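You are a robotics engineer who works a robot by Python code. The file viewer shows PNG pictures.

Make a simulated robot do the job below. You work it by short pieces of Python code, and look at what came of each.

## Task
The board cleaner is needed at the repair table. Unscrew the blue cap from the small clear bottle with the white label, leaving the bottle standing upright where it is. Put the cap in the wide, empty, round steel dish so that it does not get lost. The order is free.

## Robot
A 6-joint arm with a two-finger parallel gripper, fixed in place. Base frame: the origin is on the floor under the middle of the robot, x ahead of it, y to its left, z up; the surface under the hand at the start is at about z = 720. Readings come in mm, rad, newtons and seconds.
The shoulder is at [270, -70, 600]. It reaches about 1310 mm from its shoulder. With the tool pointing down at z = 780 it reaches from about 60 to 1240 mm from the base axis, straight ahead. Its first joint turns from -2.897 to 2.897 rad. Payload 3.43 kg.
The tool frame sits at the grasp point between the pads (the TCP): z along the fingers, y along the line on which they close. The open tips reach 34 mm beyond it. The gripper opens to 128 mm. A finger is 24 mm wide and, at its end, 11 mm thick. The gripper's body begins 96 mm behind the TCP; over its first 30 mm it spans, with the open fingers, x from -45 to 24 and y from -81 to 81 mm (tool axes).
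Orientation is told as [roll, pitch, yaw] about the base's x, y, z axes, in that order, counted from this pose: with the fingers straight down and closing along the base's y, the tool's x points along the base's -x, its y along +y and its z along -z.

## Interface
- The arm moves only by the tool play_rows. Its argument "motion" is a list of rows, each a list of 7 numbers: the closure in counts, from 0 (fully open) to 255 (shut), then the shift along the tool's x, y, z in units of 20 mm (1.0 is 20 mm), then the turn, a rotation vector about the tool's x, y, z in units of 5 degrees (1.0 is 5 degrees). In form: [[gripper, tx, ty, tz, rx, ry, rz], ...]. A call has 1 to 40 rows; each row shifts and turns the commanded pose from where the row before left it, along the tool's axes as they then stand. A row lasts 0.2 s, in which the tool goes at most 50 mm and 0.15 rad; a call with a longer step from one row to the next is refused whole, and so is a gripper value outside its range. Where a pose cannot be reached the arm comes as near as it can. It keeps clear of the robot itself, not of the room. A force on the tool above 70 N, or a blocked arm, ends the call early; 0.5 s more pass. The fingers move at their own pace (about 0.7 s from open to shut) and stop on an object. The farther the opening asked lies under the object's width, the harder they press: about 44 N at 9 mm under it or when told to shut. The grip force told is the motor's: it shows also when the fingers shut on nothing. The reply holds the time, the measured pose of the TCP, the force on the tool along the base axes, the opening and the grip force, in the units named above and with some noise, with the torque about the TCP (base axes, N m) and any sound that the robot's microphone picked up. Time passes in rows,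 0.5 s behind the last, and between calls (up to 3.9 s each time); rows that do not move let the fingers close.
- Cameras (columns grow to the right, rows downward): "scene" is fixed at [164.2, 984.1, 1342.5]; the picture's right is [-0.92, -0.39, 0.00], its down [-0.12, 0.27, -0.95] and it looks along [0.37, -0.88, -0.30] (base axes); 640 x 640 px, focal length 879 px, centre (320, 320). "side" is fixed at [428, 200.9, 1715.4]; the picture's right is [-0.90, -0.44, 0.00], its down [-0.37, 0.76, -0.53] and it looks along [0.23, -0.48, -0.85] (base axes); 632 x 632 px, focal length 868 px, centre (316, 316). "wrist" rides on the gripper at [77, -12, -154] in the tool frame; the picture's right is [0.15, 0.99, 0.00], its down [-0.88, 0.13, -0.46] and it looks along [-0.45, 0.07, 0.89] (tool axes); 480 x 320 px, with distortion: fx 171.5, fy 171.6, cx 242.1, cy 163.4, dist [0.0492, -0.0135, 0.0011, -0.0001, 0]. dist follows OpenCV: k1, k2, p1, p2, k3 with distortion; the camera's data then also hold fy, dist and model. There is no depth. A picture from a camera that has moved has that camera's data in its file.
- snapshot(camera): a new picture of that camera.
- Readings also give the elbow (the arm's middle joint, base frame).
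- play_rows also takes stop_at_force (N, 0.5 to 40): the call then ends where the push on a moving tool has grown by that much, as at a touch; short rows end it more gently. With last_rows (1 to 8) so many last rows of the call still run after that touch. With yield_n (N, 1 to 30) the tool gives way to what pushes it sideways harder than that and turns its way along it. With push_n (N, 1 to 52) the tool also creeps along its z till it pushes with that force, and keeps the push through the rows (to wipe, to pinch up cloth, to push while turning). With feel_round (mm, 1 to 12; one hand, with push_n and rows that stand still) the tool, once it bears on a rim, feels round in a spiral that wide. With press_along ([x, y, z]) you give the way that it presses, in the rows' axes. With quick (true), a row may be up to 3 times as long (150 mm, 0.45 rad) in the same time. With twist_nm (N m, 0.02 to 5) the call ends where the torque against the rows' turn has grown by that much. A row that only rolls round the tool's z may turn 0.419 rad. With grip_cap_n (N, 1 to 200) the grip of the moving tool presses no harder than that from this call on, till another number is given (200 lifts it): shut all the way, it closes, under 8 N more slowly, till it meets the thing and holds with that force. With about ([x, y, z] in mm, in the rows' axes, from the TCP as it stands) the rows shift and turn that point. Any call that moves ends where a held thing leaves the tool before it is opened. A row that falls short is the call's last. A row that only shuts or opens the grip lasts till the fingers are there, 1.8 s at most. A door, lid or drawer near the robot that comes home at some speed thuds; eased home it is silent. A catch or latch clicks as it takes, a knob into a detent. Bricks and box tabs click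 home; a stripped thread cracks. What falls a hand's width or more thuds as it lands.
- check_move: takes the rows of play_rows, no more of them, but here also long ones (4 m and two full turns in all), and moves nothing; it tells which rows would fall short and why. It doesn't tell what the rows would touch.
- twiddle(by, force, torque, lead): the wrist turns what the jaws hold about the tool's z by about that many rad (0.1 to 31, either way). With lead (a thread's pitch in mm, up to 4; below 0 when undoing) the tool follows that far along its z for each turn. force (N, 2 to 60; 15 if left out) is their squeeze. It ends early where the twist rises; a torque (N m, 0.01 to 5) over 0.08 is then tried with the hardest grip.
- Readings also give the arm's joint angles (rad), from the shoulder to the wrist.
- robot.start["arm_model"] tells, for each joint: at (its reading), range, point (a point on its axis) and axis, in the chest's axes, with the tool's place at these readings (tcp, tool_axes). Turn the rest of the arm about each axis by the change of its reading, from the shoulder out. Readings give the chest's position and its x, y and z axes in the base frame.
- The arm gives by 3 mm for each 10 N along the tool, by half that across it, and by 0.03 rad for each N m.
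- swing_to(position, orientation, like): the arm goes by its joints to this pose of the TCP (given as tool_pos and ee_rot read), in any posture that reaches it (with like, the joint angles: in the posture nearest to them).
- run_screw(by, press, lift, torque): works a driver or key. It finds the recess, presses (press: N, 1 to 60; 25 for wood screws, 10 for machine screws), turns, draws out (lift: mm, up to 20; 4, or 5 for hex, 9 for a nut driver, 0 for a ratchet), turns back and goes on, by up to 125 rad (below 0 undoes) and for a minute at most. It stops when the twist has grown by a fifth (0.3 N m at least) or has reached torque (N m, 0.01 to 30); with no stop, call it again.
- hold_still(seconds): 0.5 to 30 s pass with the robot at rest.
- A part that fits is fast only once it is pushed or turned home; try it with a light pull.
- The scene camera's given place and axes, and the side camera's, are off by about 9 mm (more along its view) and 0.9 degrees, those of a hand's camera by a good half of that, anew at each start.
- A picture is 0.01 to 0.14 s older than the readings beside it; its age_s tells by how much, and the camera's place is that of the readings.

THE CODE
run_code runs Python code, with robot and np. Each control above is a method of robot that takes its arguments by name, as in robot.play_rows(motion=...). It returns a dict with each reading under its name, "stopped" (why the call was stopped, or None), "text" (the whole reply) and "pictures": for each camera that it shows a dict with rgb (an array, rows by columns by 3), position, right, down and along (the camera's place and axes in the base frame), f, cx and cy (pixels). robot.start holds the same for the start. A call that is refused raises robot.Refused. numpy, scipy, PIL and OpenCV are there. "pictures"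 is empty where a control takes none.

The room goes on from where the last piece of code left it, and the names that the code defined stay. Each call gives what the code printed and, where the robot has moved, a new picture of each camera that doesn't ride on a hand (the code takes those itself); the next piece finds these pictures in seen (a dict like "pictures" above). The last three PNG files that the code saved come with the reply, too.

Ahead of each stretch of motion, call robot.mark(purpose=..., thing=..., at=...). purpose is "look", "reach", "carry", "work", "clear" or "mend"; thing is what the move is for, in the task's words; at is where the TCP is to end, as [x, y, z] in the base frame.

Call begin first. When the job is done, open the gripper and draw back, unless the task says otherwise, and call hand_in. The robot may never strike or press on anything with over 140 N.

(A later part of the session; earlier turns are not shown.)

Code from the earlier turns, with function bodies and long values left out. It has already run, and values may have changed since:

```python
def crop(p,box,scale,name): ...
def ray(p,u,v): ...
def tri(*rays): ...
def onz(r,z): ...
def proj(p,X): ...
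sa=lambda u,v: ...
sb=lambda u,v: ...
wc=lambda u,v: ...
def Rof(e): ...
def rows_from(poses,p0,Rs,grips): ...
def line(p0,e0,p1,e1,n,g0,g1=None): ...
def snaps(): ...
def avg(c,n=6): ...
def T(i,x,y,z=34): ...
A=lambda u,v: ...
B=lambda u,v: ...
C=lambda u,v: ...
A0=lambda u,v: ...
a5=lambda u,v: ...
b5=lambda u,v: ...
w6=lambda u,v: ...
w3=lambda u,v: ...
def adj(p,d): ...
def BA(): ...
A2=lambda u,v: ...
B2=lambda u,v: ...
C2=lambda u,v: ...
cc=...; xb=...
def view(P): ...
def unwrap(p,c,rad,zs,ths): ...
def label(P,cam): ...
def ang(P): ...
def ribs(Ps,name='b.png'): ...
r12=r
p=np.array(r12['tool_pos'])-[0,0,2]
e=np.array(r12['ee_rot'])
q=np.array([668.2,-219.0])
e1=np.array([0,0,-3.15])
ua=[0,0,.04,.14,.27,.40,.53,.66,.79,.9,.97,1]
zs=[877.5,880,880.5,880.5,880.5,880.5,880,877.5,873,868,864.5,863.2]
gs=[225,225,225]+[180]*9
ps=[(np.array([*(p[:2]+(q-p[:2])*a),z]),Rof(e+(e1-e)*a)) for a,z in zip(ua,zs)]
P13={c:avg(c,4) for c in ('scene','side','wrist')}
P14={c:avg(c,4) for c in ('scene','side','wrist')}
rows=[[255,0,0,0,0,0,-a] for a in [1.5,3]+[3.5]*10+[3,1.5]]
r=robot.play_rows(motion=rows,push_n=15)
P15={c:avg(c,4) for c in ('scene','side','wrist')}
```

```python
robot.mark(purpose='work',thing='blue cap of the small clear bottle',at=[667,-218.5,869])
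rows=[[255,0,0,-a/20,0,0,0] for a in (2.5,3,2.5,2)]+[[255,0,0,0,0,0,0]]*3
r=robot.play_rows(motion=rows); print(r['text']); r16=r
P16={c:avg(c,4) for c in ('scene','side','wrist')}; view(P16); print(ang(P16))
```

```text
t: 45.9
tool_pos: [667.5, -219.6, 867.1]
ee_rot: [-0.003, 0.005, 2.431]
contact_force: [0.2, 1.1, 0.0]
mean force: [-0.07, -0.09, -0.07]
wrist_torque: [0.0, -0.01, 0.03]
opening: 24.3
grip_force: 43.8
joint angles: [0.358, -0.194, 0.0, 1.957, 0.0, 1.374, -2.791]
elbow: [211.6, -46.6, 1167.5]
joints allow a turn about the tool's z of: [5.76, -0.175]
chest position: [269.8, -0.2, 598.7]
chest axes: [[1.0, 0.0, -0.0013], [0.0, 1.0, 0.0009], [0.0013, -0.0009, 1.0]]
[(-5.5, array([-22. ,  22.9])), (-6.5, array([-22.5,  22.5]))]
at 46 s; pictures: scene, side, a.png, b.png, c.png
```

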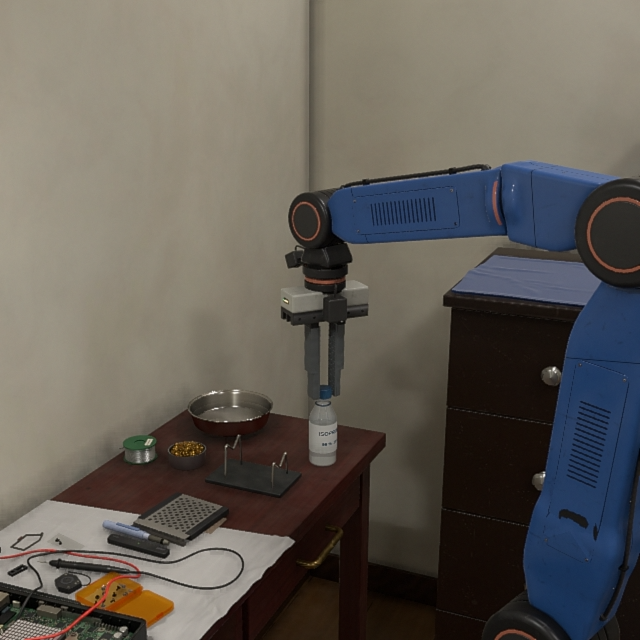

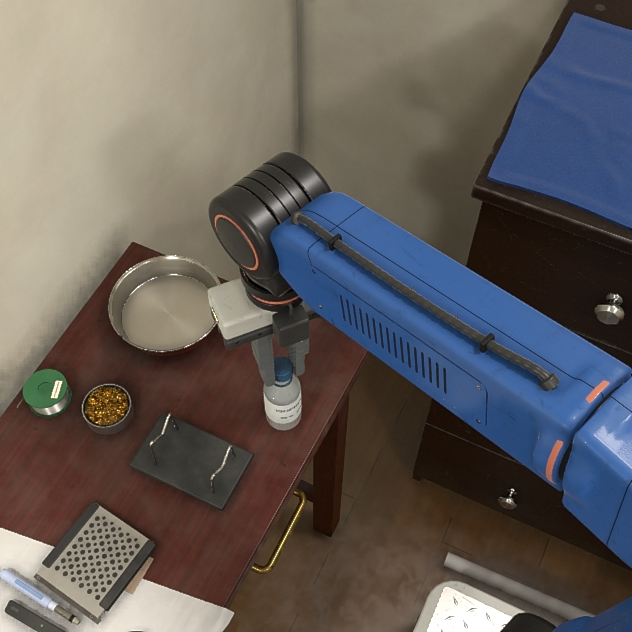

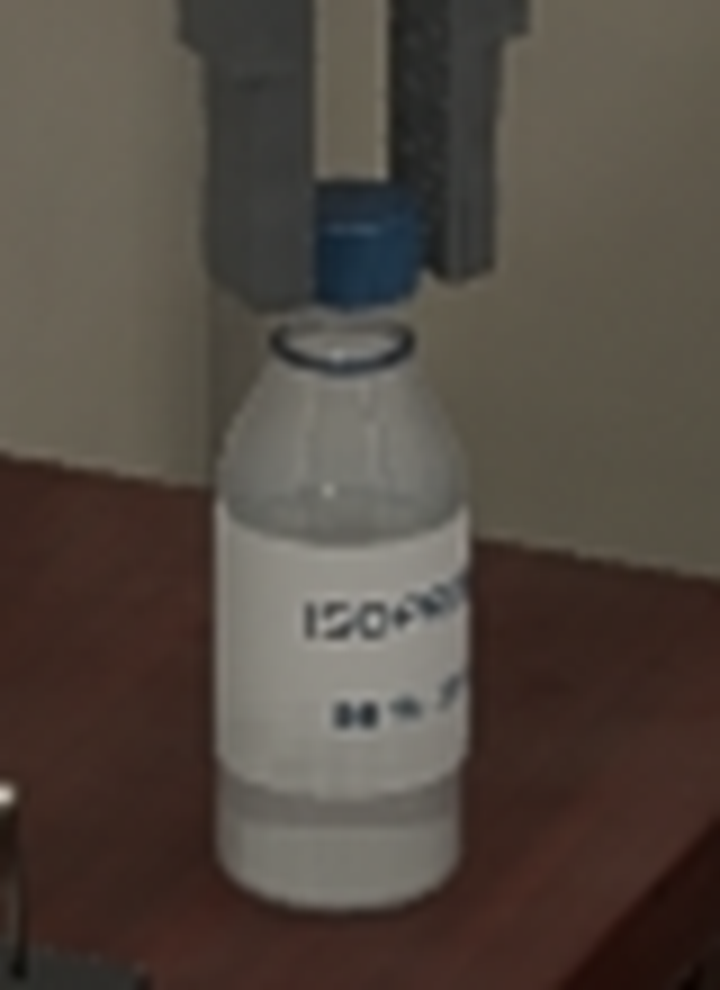

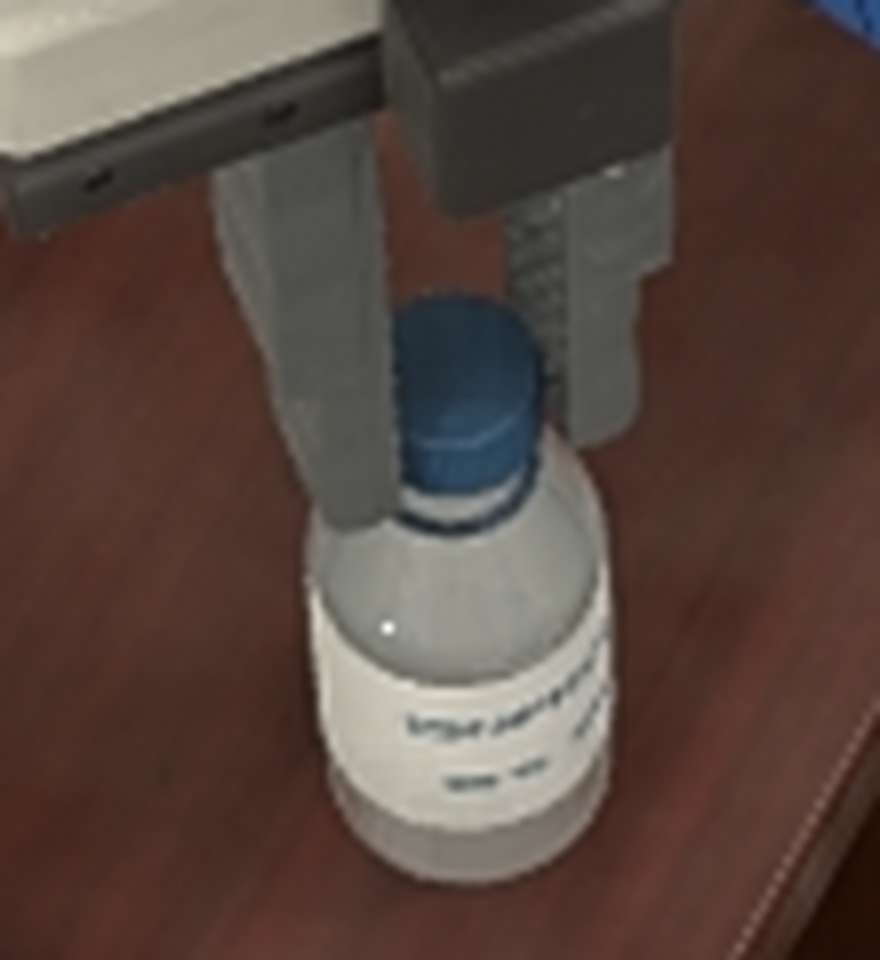

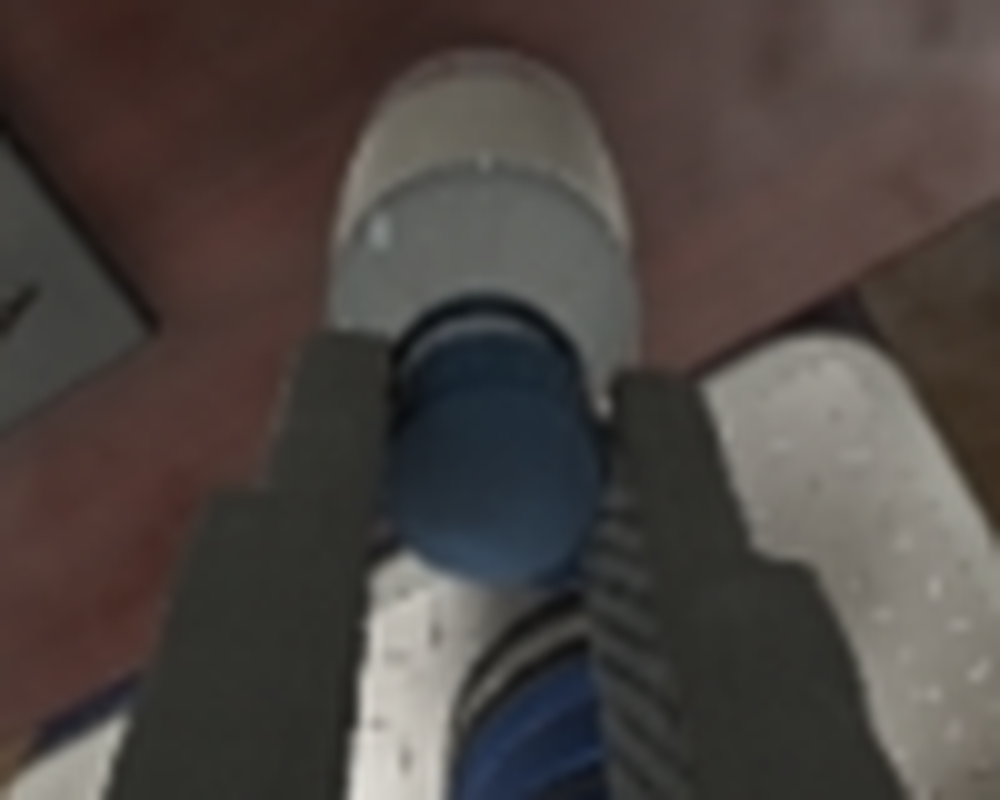

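```python
dc=onz(ray(cc['D'],90+478/6,230+505/6),722); print(dc,onz(ray(cc['W1'],968/3,462/3),722),tri(ray(cc['S'],*a5(303,229)),ray(cc['D'],166.5,303.5)))
from scipy.interpolate import BPoly
p=np.array(r16['tool_pos']); e=np.array(r16['ee_rot']); e1=np.array([0,0,1.0]); q=np.array([dc[0],dc[1],772.])
ps=[(p+[0,0,z],Rof(e)) for z in (2.5,8,16)]
ctrl=np.array([p+[0,0,16],p+[0,0,62],[q[0],q[1],925],q])
bz=BPoly(ctrl[:,None,:],[0,1]); n=15
for i in range(1,n+1):
    t=i/n; u=t+0.9*t*t*(1-t); a=(1-np.cos(np.pi*t))/2*0.7+0.3*t
    ps.append((bz(u),Rof(e+(e1-e)*a)))
rows=rows_from(ps,p,Rof(e),[255]*len(ps))
print(np.array([x[0] for x in ps]).round()); ck=robot.check_move(motion=rows)['text']; print(ck)
if 'every row' in ck:
    robot.mark(purpose='carry',thing='blue cap, into the round steel dish',at=[float(dc[0]),float(dc[1]),757])
    r=robot.play_rows(motion=rows); print(r['text']); r17=r
    P17={c:avg(c,3) for c in ('scene','side','wrist')}
    crop(P17['scene'],(170,340,360,480),5,'a.png'); crop(P17['wrist'],(0,0,480,320),2,'c.png')
```

```text
[ 872.7 -281.5  722. ] [ 873.9 -280.5  722. ] (array([ 866.3, -274.6,  762.6]), [0.4, 0.4])
[[ 668. -220.  870.]
 [ 668. -220.  875.]
 [ 668. -220.  883.]
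 [ 670. -220.  892.]
 [ 680. -223.  900.]
 [ 695. -228.  906.]
 [ 715. -234.  909.]
 [ 740. -241.  908.]
 [ 766. -249.  903.]
 [ 792. -257.  894.]
 [ 816. -264.  882.]
 [ 836. -270.  865.]
 [ 851. -275.  847.]
 [ 862. -278.  827.]
 [ 869. -280.  808.]
 [ 872. -281.  791.]
 [ 873. -281.  779.]
 [ 873. -282.  772.]]
every row is in reach
t: 50.0
tool_pos: [872.7, -279.6, 773.2]
ee_rot: [0.001, 0.007, 1.006]
contact_force: [-0.2, -0.1, -1.0]
wrist_torque: [-0.04, -0.01, -0.02]
opening: 24.3
grip_force: 43.9
joint angles: [0.333, 0.209, 0.0, 1.71, -0.007, 1.223, -1.335]
elbow: [422.8, -125.0, 1152.9]
joints allow a turn about the tool's z of: [4.363, -1.571]
chest position: [270.0, -0.5, 598.6]
chest axes: [[1.0, 0.0, -0.0017], [0.0, 1.0, 0.0012], [0.0017, -0.0012, 1.0]]
at 50 s; pictures: scene, side, a.png, c.png
```

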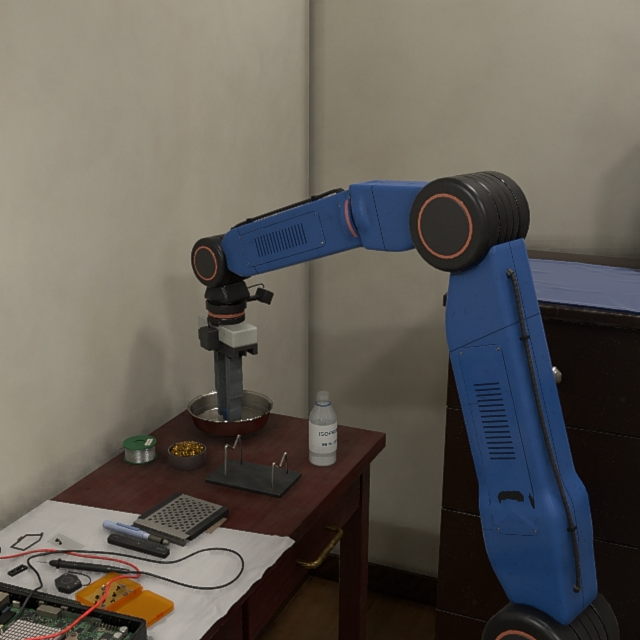

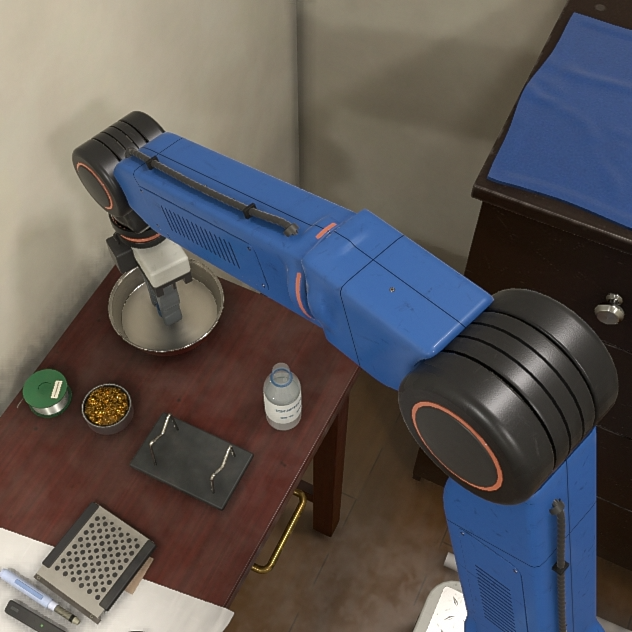

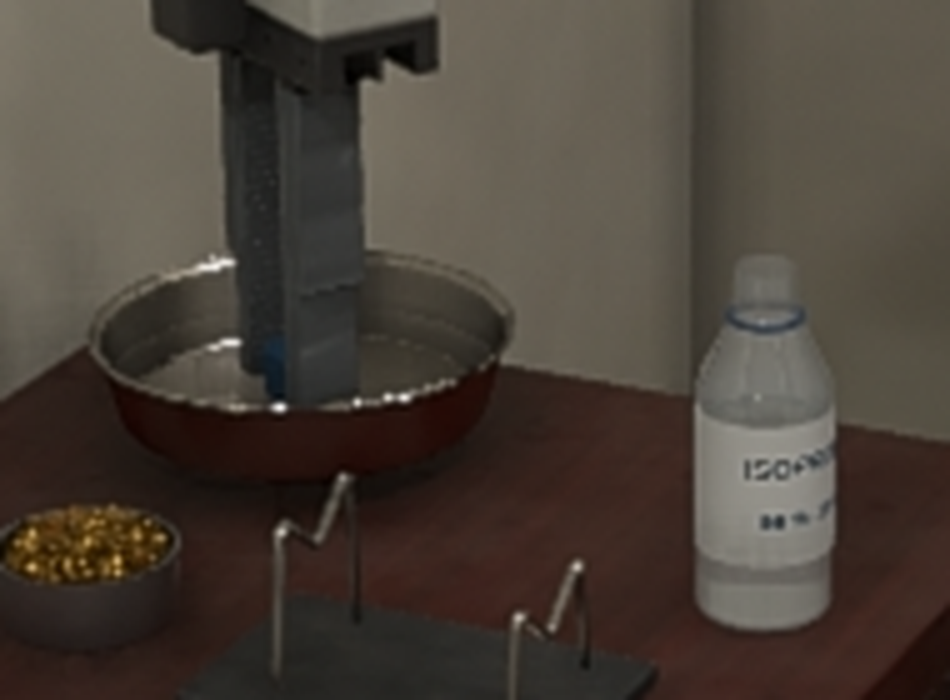

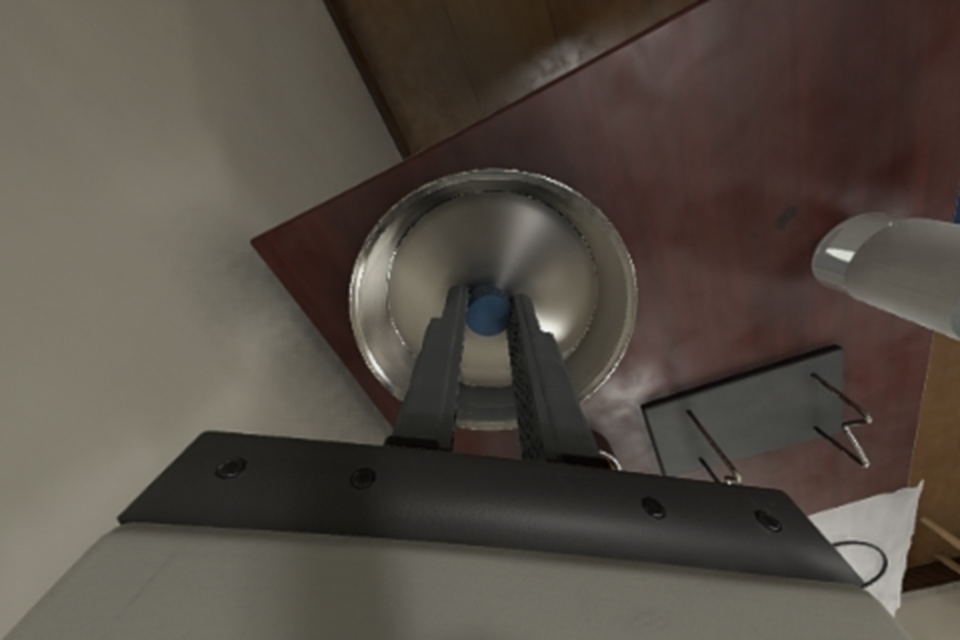

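```python
r=robot.play_rows(motion=[[255,0,0,a/20,0,0,0] for a in (4,4,3,2,2,2,2,2)],stop_at_force=3); print(r['text']); r18=r
```

```text
t: 51.0
tool_pos: [872.4, -280.5, 770.8]
ee_rot: [0.001, 0.007, 1.008]
contact_force: [-0.2, 1.1, 0.8]
wrist_torque: [0.03, 0.03, 0.0]
opening: 24.3
grip_force: 44.0
joint angles: [0.332, 0.211, 0.0, 1.712, -0.007, 1.22, -1.337]
elbow: [423.9, -123.4, 1150.6]
joints allow a turn about the tool's z of: [4.363, -1.571]
chest position: [270.0, -0.4, 598.6]
chest axes: [[1.0, 0.0, -0.0017], [0.0, 1.0, 0.0012], [0.0017, -0.0012, 1.0]]
stopped in row 3: the force on the tool changed by as much as was asked; the commanded pose now lies on the row's line, as far along as the tool got
at 51 s; pictures: scene, side
```

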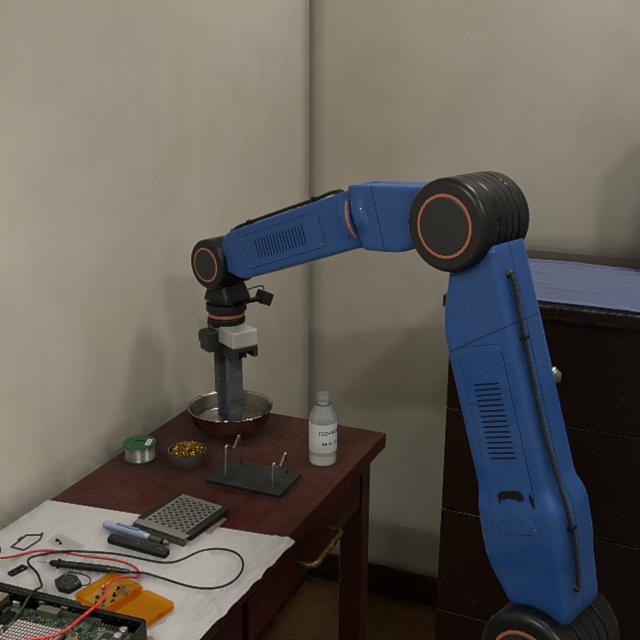

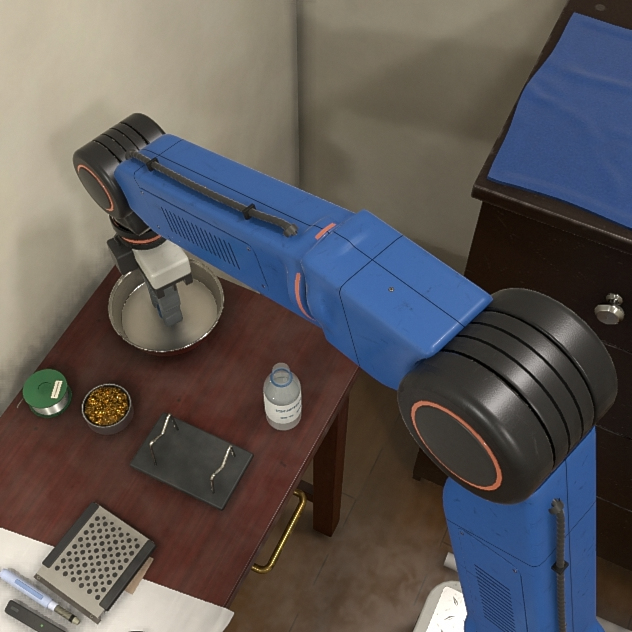

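```python
Wp=adj(P17['wrist'],xb[12:18])
pw=[(387,285),(598,280),(492,190),(415,222),(570,218),(485,387)]
pd=[(190,530),(500,266),(765,490),(300,335),(690,335)]
def circ(pts):
    pts=np.array(pts)[:,:2]; A=np.c_[2*pts,np.ones(len(pts))]; x=np.linalg.lstsq(A,(pts**2).sum(1),rcond=None)[0]
    return x[:2].round(1),round(float(np.sqrt(x[2]+x[0]**2+x[1]**2)),1)
for z in (721,728,735,740):
    print(z,circ([onz(ray(Wp,u/2,v/2),z) for u,v in pw]),circ([onz(ray(cc['D'],90+u/6,230+v/6),z) for u,v in pd]))
P18={'wrist':avg('wrist',4)}; crop(P18['wrist'],(165,75,325,225),6,'c.png')
```

```text
721 (array([ 872.1, -276.8]), 66.6) (array([ 873.3, -282.4]), 63.9)
728 (array([ 871.2, -279.6]), 64.3) (array([ 870.1, -279. ]), 63.5)
735 (array([ 870.2, -282.3]), 62.0) (array([ 867. , -275.8]), 63.0)
740 (array([ 869.5, -284.2]), 60.4) (array([ 864.7, -273.4]), 62.7)
at 51 s; pictures: c.png
```

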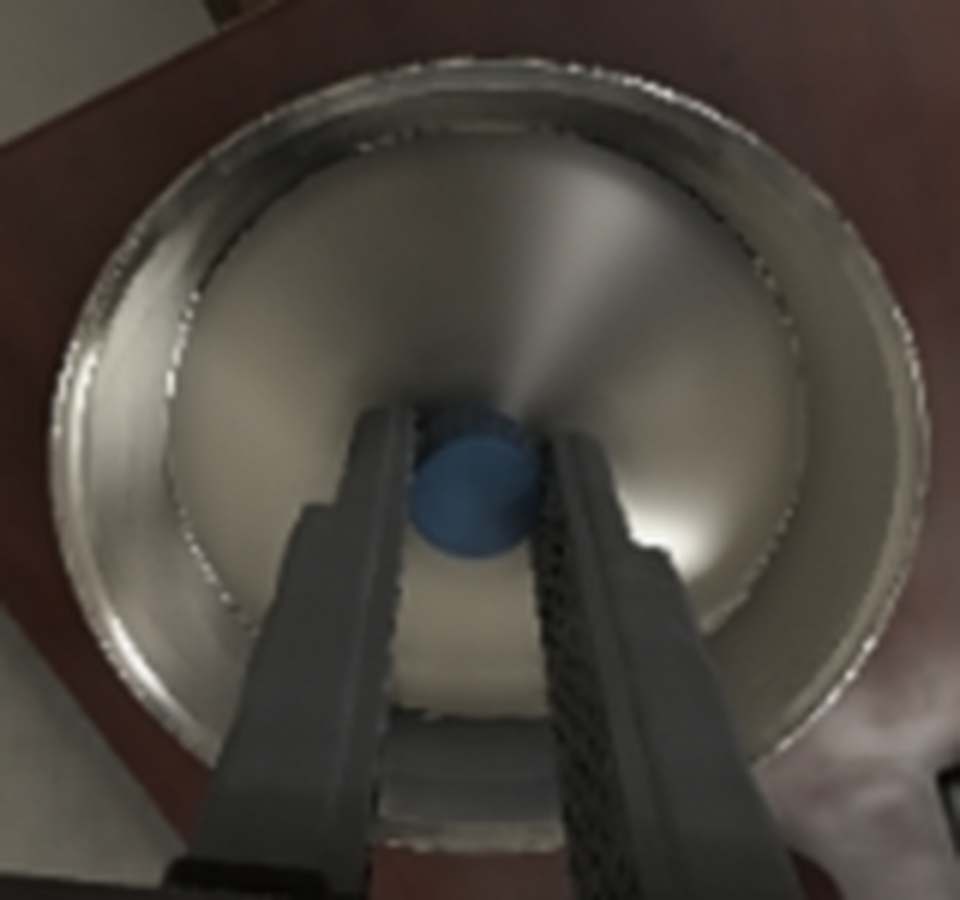

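```python
r=robot.play_rows(motion=[[255,0,0,0.07,0,0,0]]); print(r['tool_pos'],r['contact_force'])
def leave(r):
    p=np.array(r['tool_pos']); e=np.array(r['ee_rot'])
    robot.mark(purpose='clear',thing='blue cap in the steel dish',at=[850,-255,950])
    q=np.array([850,-255,950.]); n=9
    ss=(1-np.cos(np.pi*np.arange(1,n+1)/n))/2
    ps=[(np.array([*(p+(q-p)*u**2)[:2],(p+(q-p)*u)[2]]),Rof(e)) for u in ss]
    rows=[[170,0,0,0,0,0,0]]+rows_from(ps,p,Rof(e),[170,170,170,170,140,90,40,0,0])
    r=robot.play_rows(motion=rows); print(r['text']); return r
if r['contact_force'][2]>2:
    r=leave(r)
P19={c:avg(c,3) for c in ('scene','side','wrist')}
crop(P19['scene'],(110,360,400,520),4,'a.png'); crop(P19['side'],(0,230,380,530),3,'b.png'); crop(P19['wrist'],(0,0,480,320),2,'c.png'); print(ang(P19))
```

```text
[872.3, -280.5, 770.8] [1.8, 0.3, 3.5]
t: 54.8
tool_pos: [848.5, -254.6, 946.6]
ee_rot: [0.001, 0.006, 1.006]
contact_force: [-0.3, -0.1, -0.8]
wrist_torque: [0.02, 0.01, 0.0]
opening: 128.1
grip_force: 0.1
joint angles: [0.305, 0.129, 0.0, 1.454, -0.005, 1.557, -1.311]
elbow: [381.8, -104.9, 1161.9]
joints allow a turn about the tool's z of: [4.189, -1.571]
chest position: [270.0, -0.4, 598.6]
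chest axes: [[1.0, 0.0, -0.0017], [0.0, 1.0, 0.0011], [0.0017, -0.0011, 1.0]]
[(-5.5, array([-22. ,  22.9])), (-6.5, array([-22.5,  22.5]))]
at 55 s; pictures: scene, side, a.png, b.png, c.png
```

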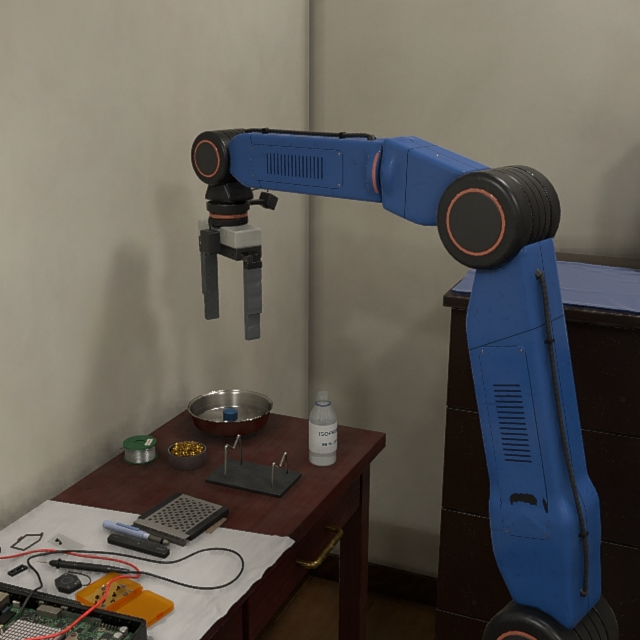

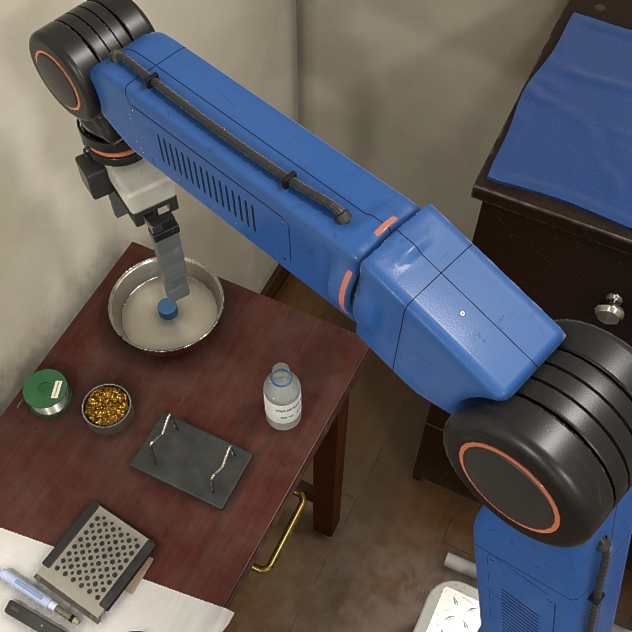

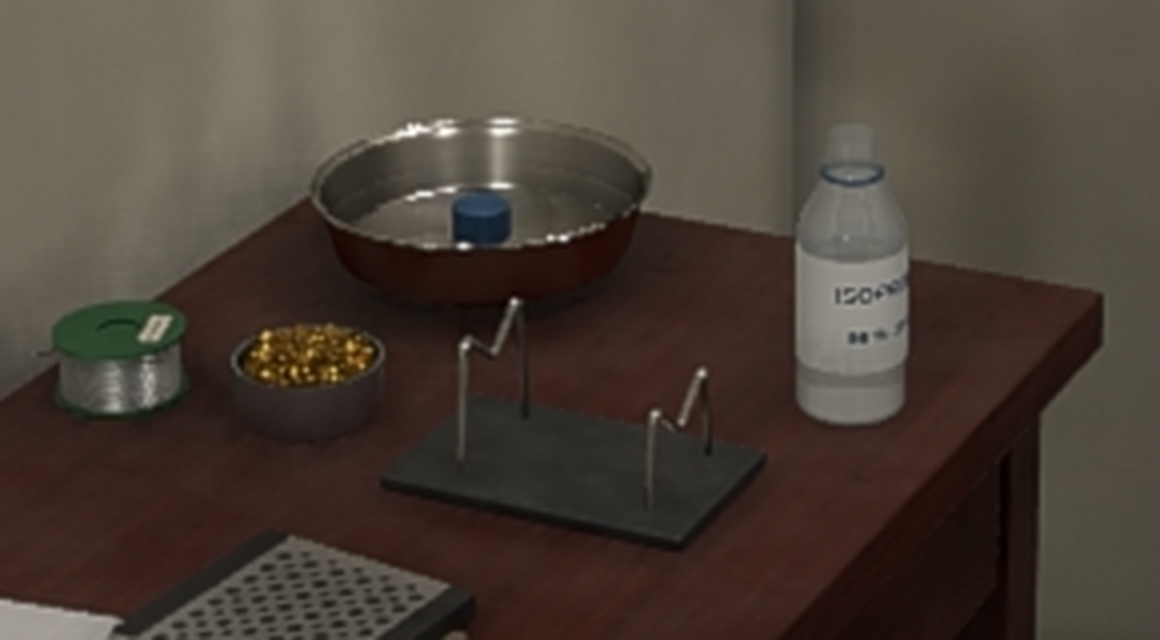

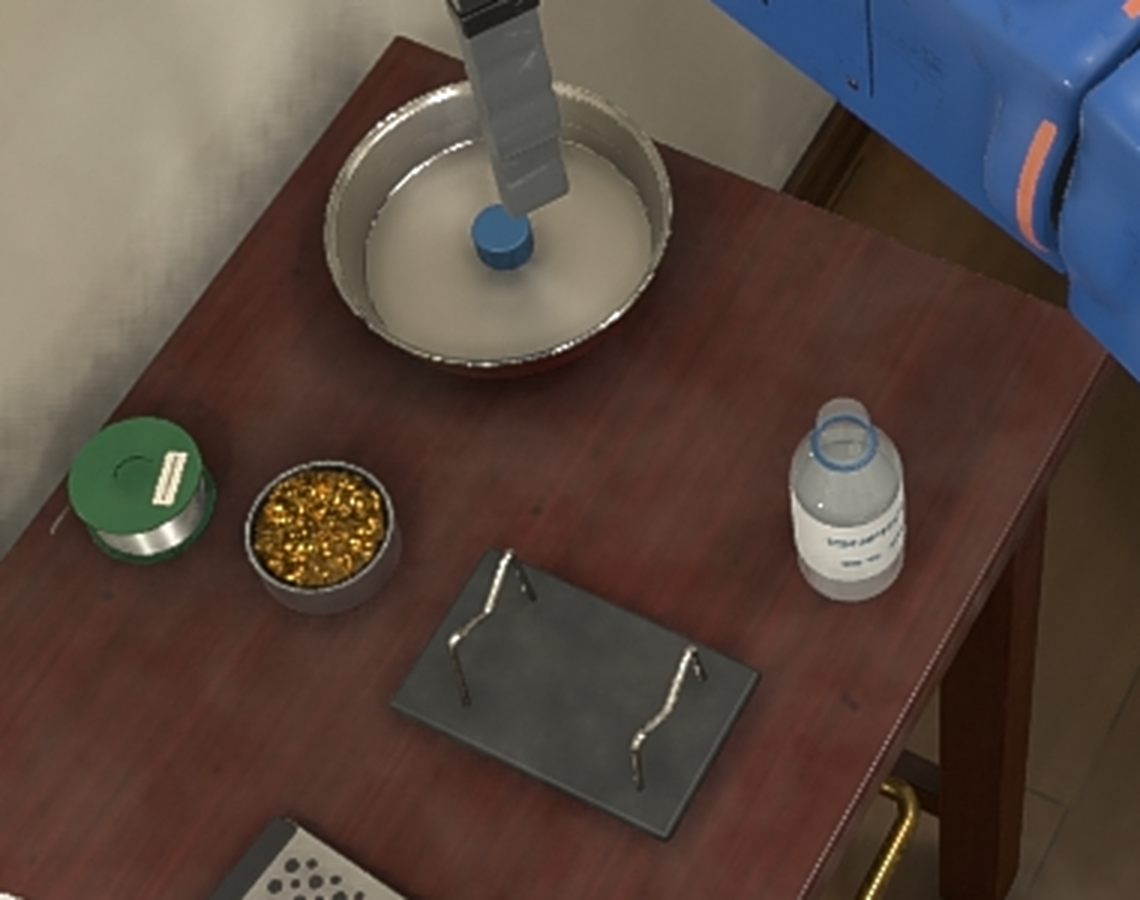

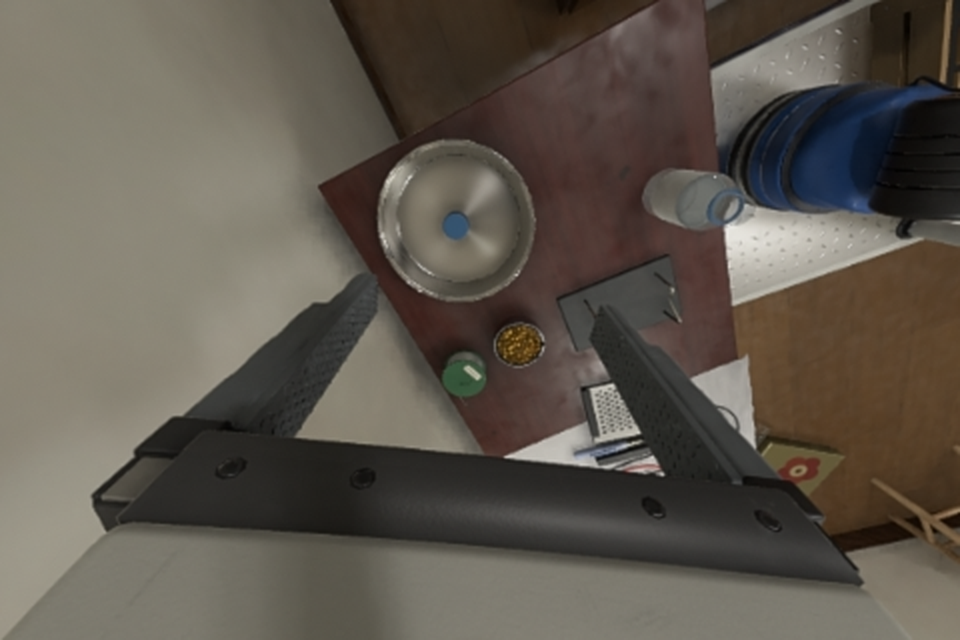

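Request:
hand_in()

```text
Handed in.
```

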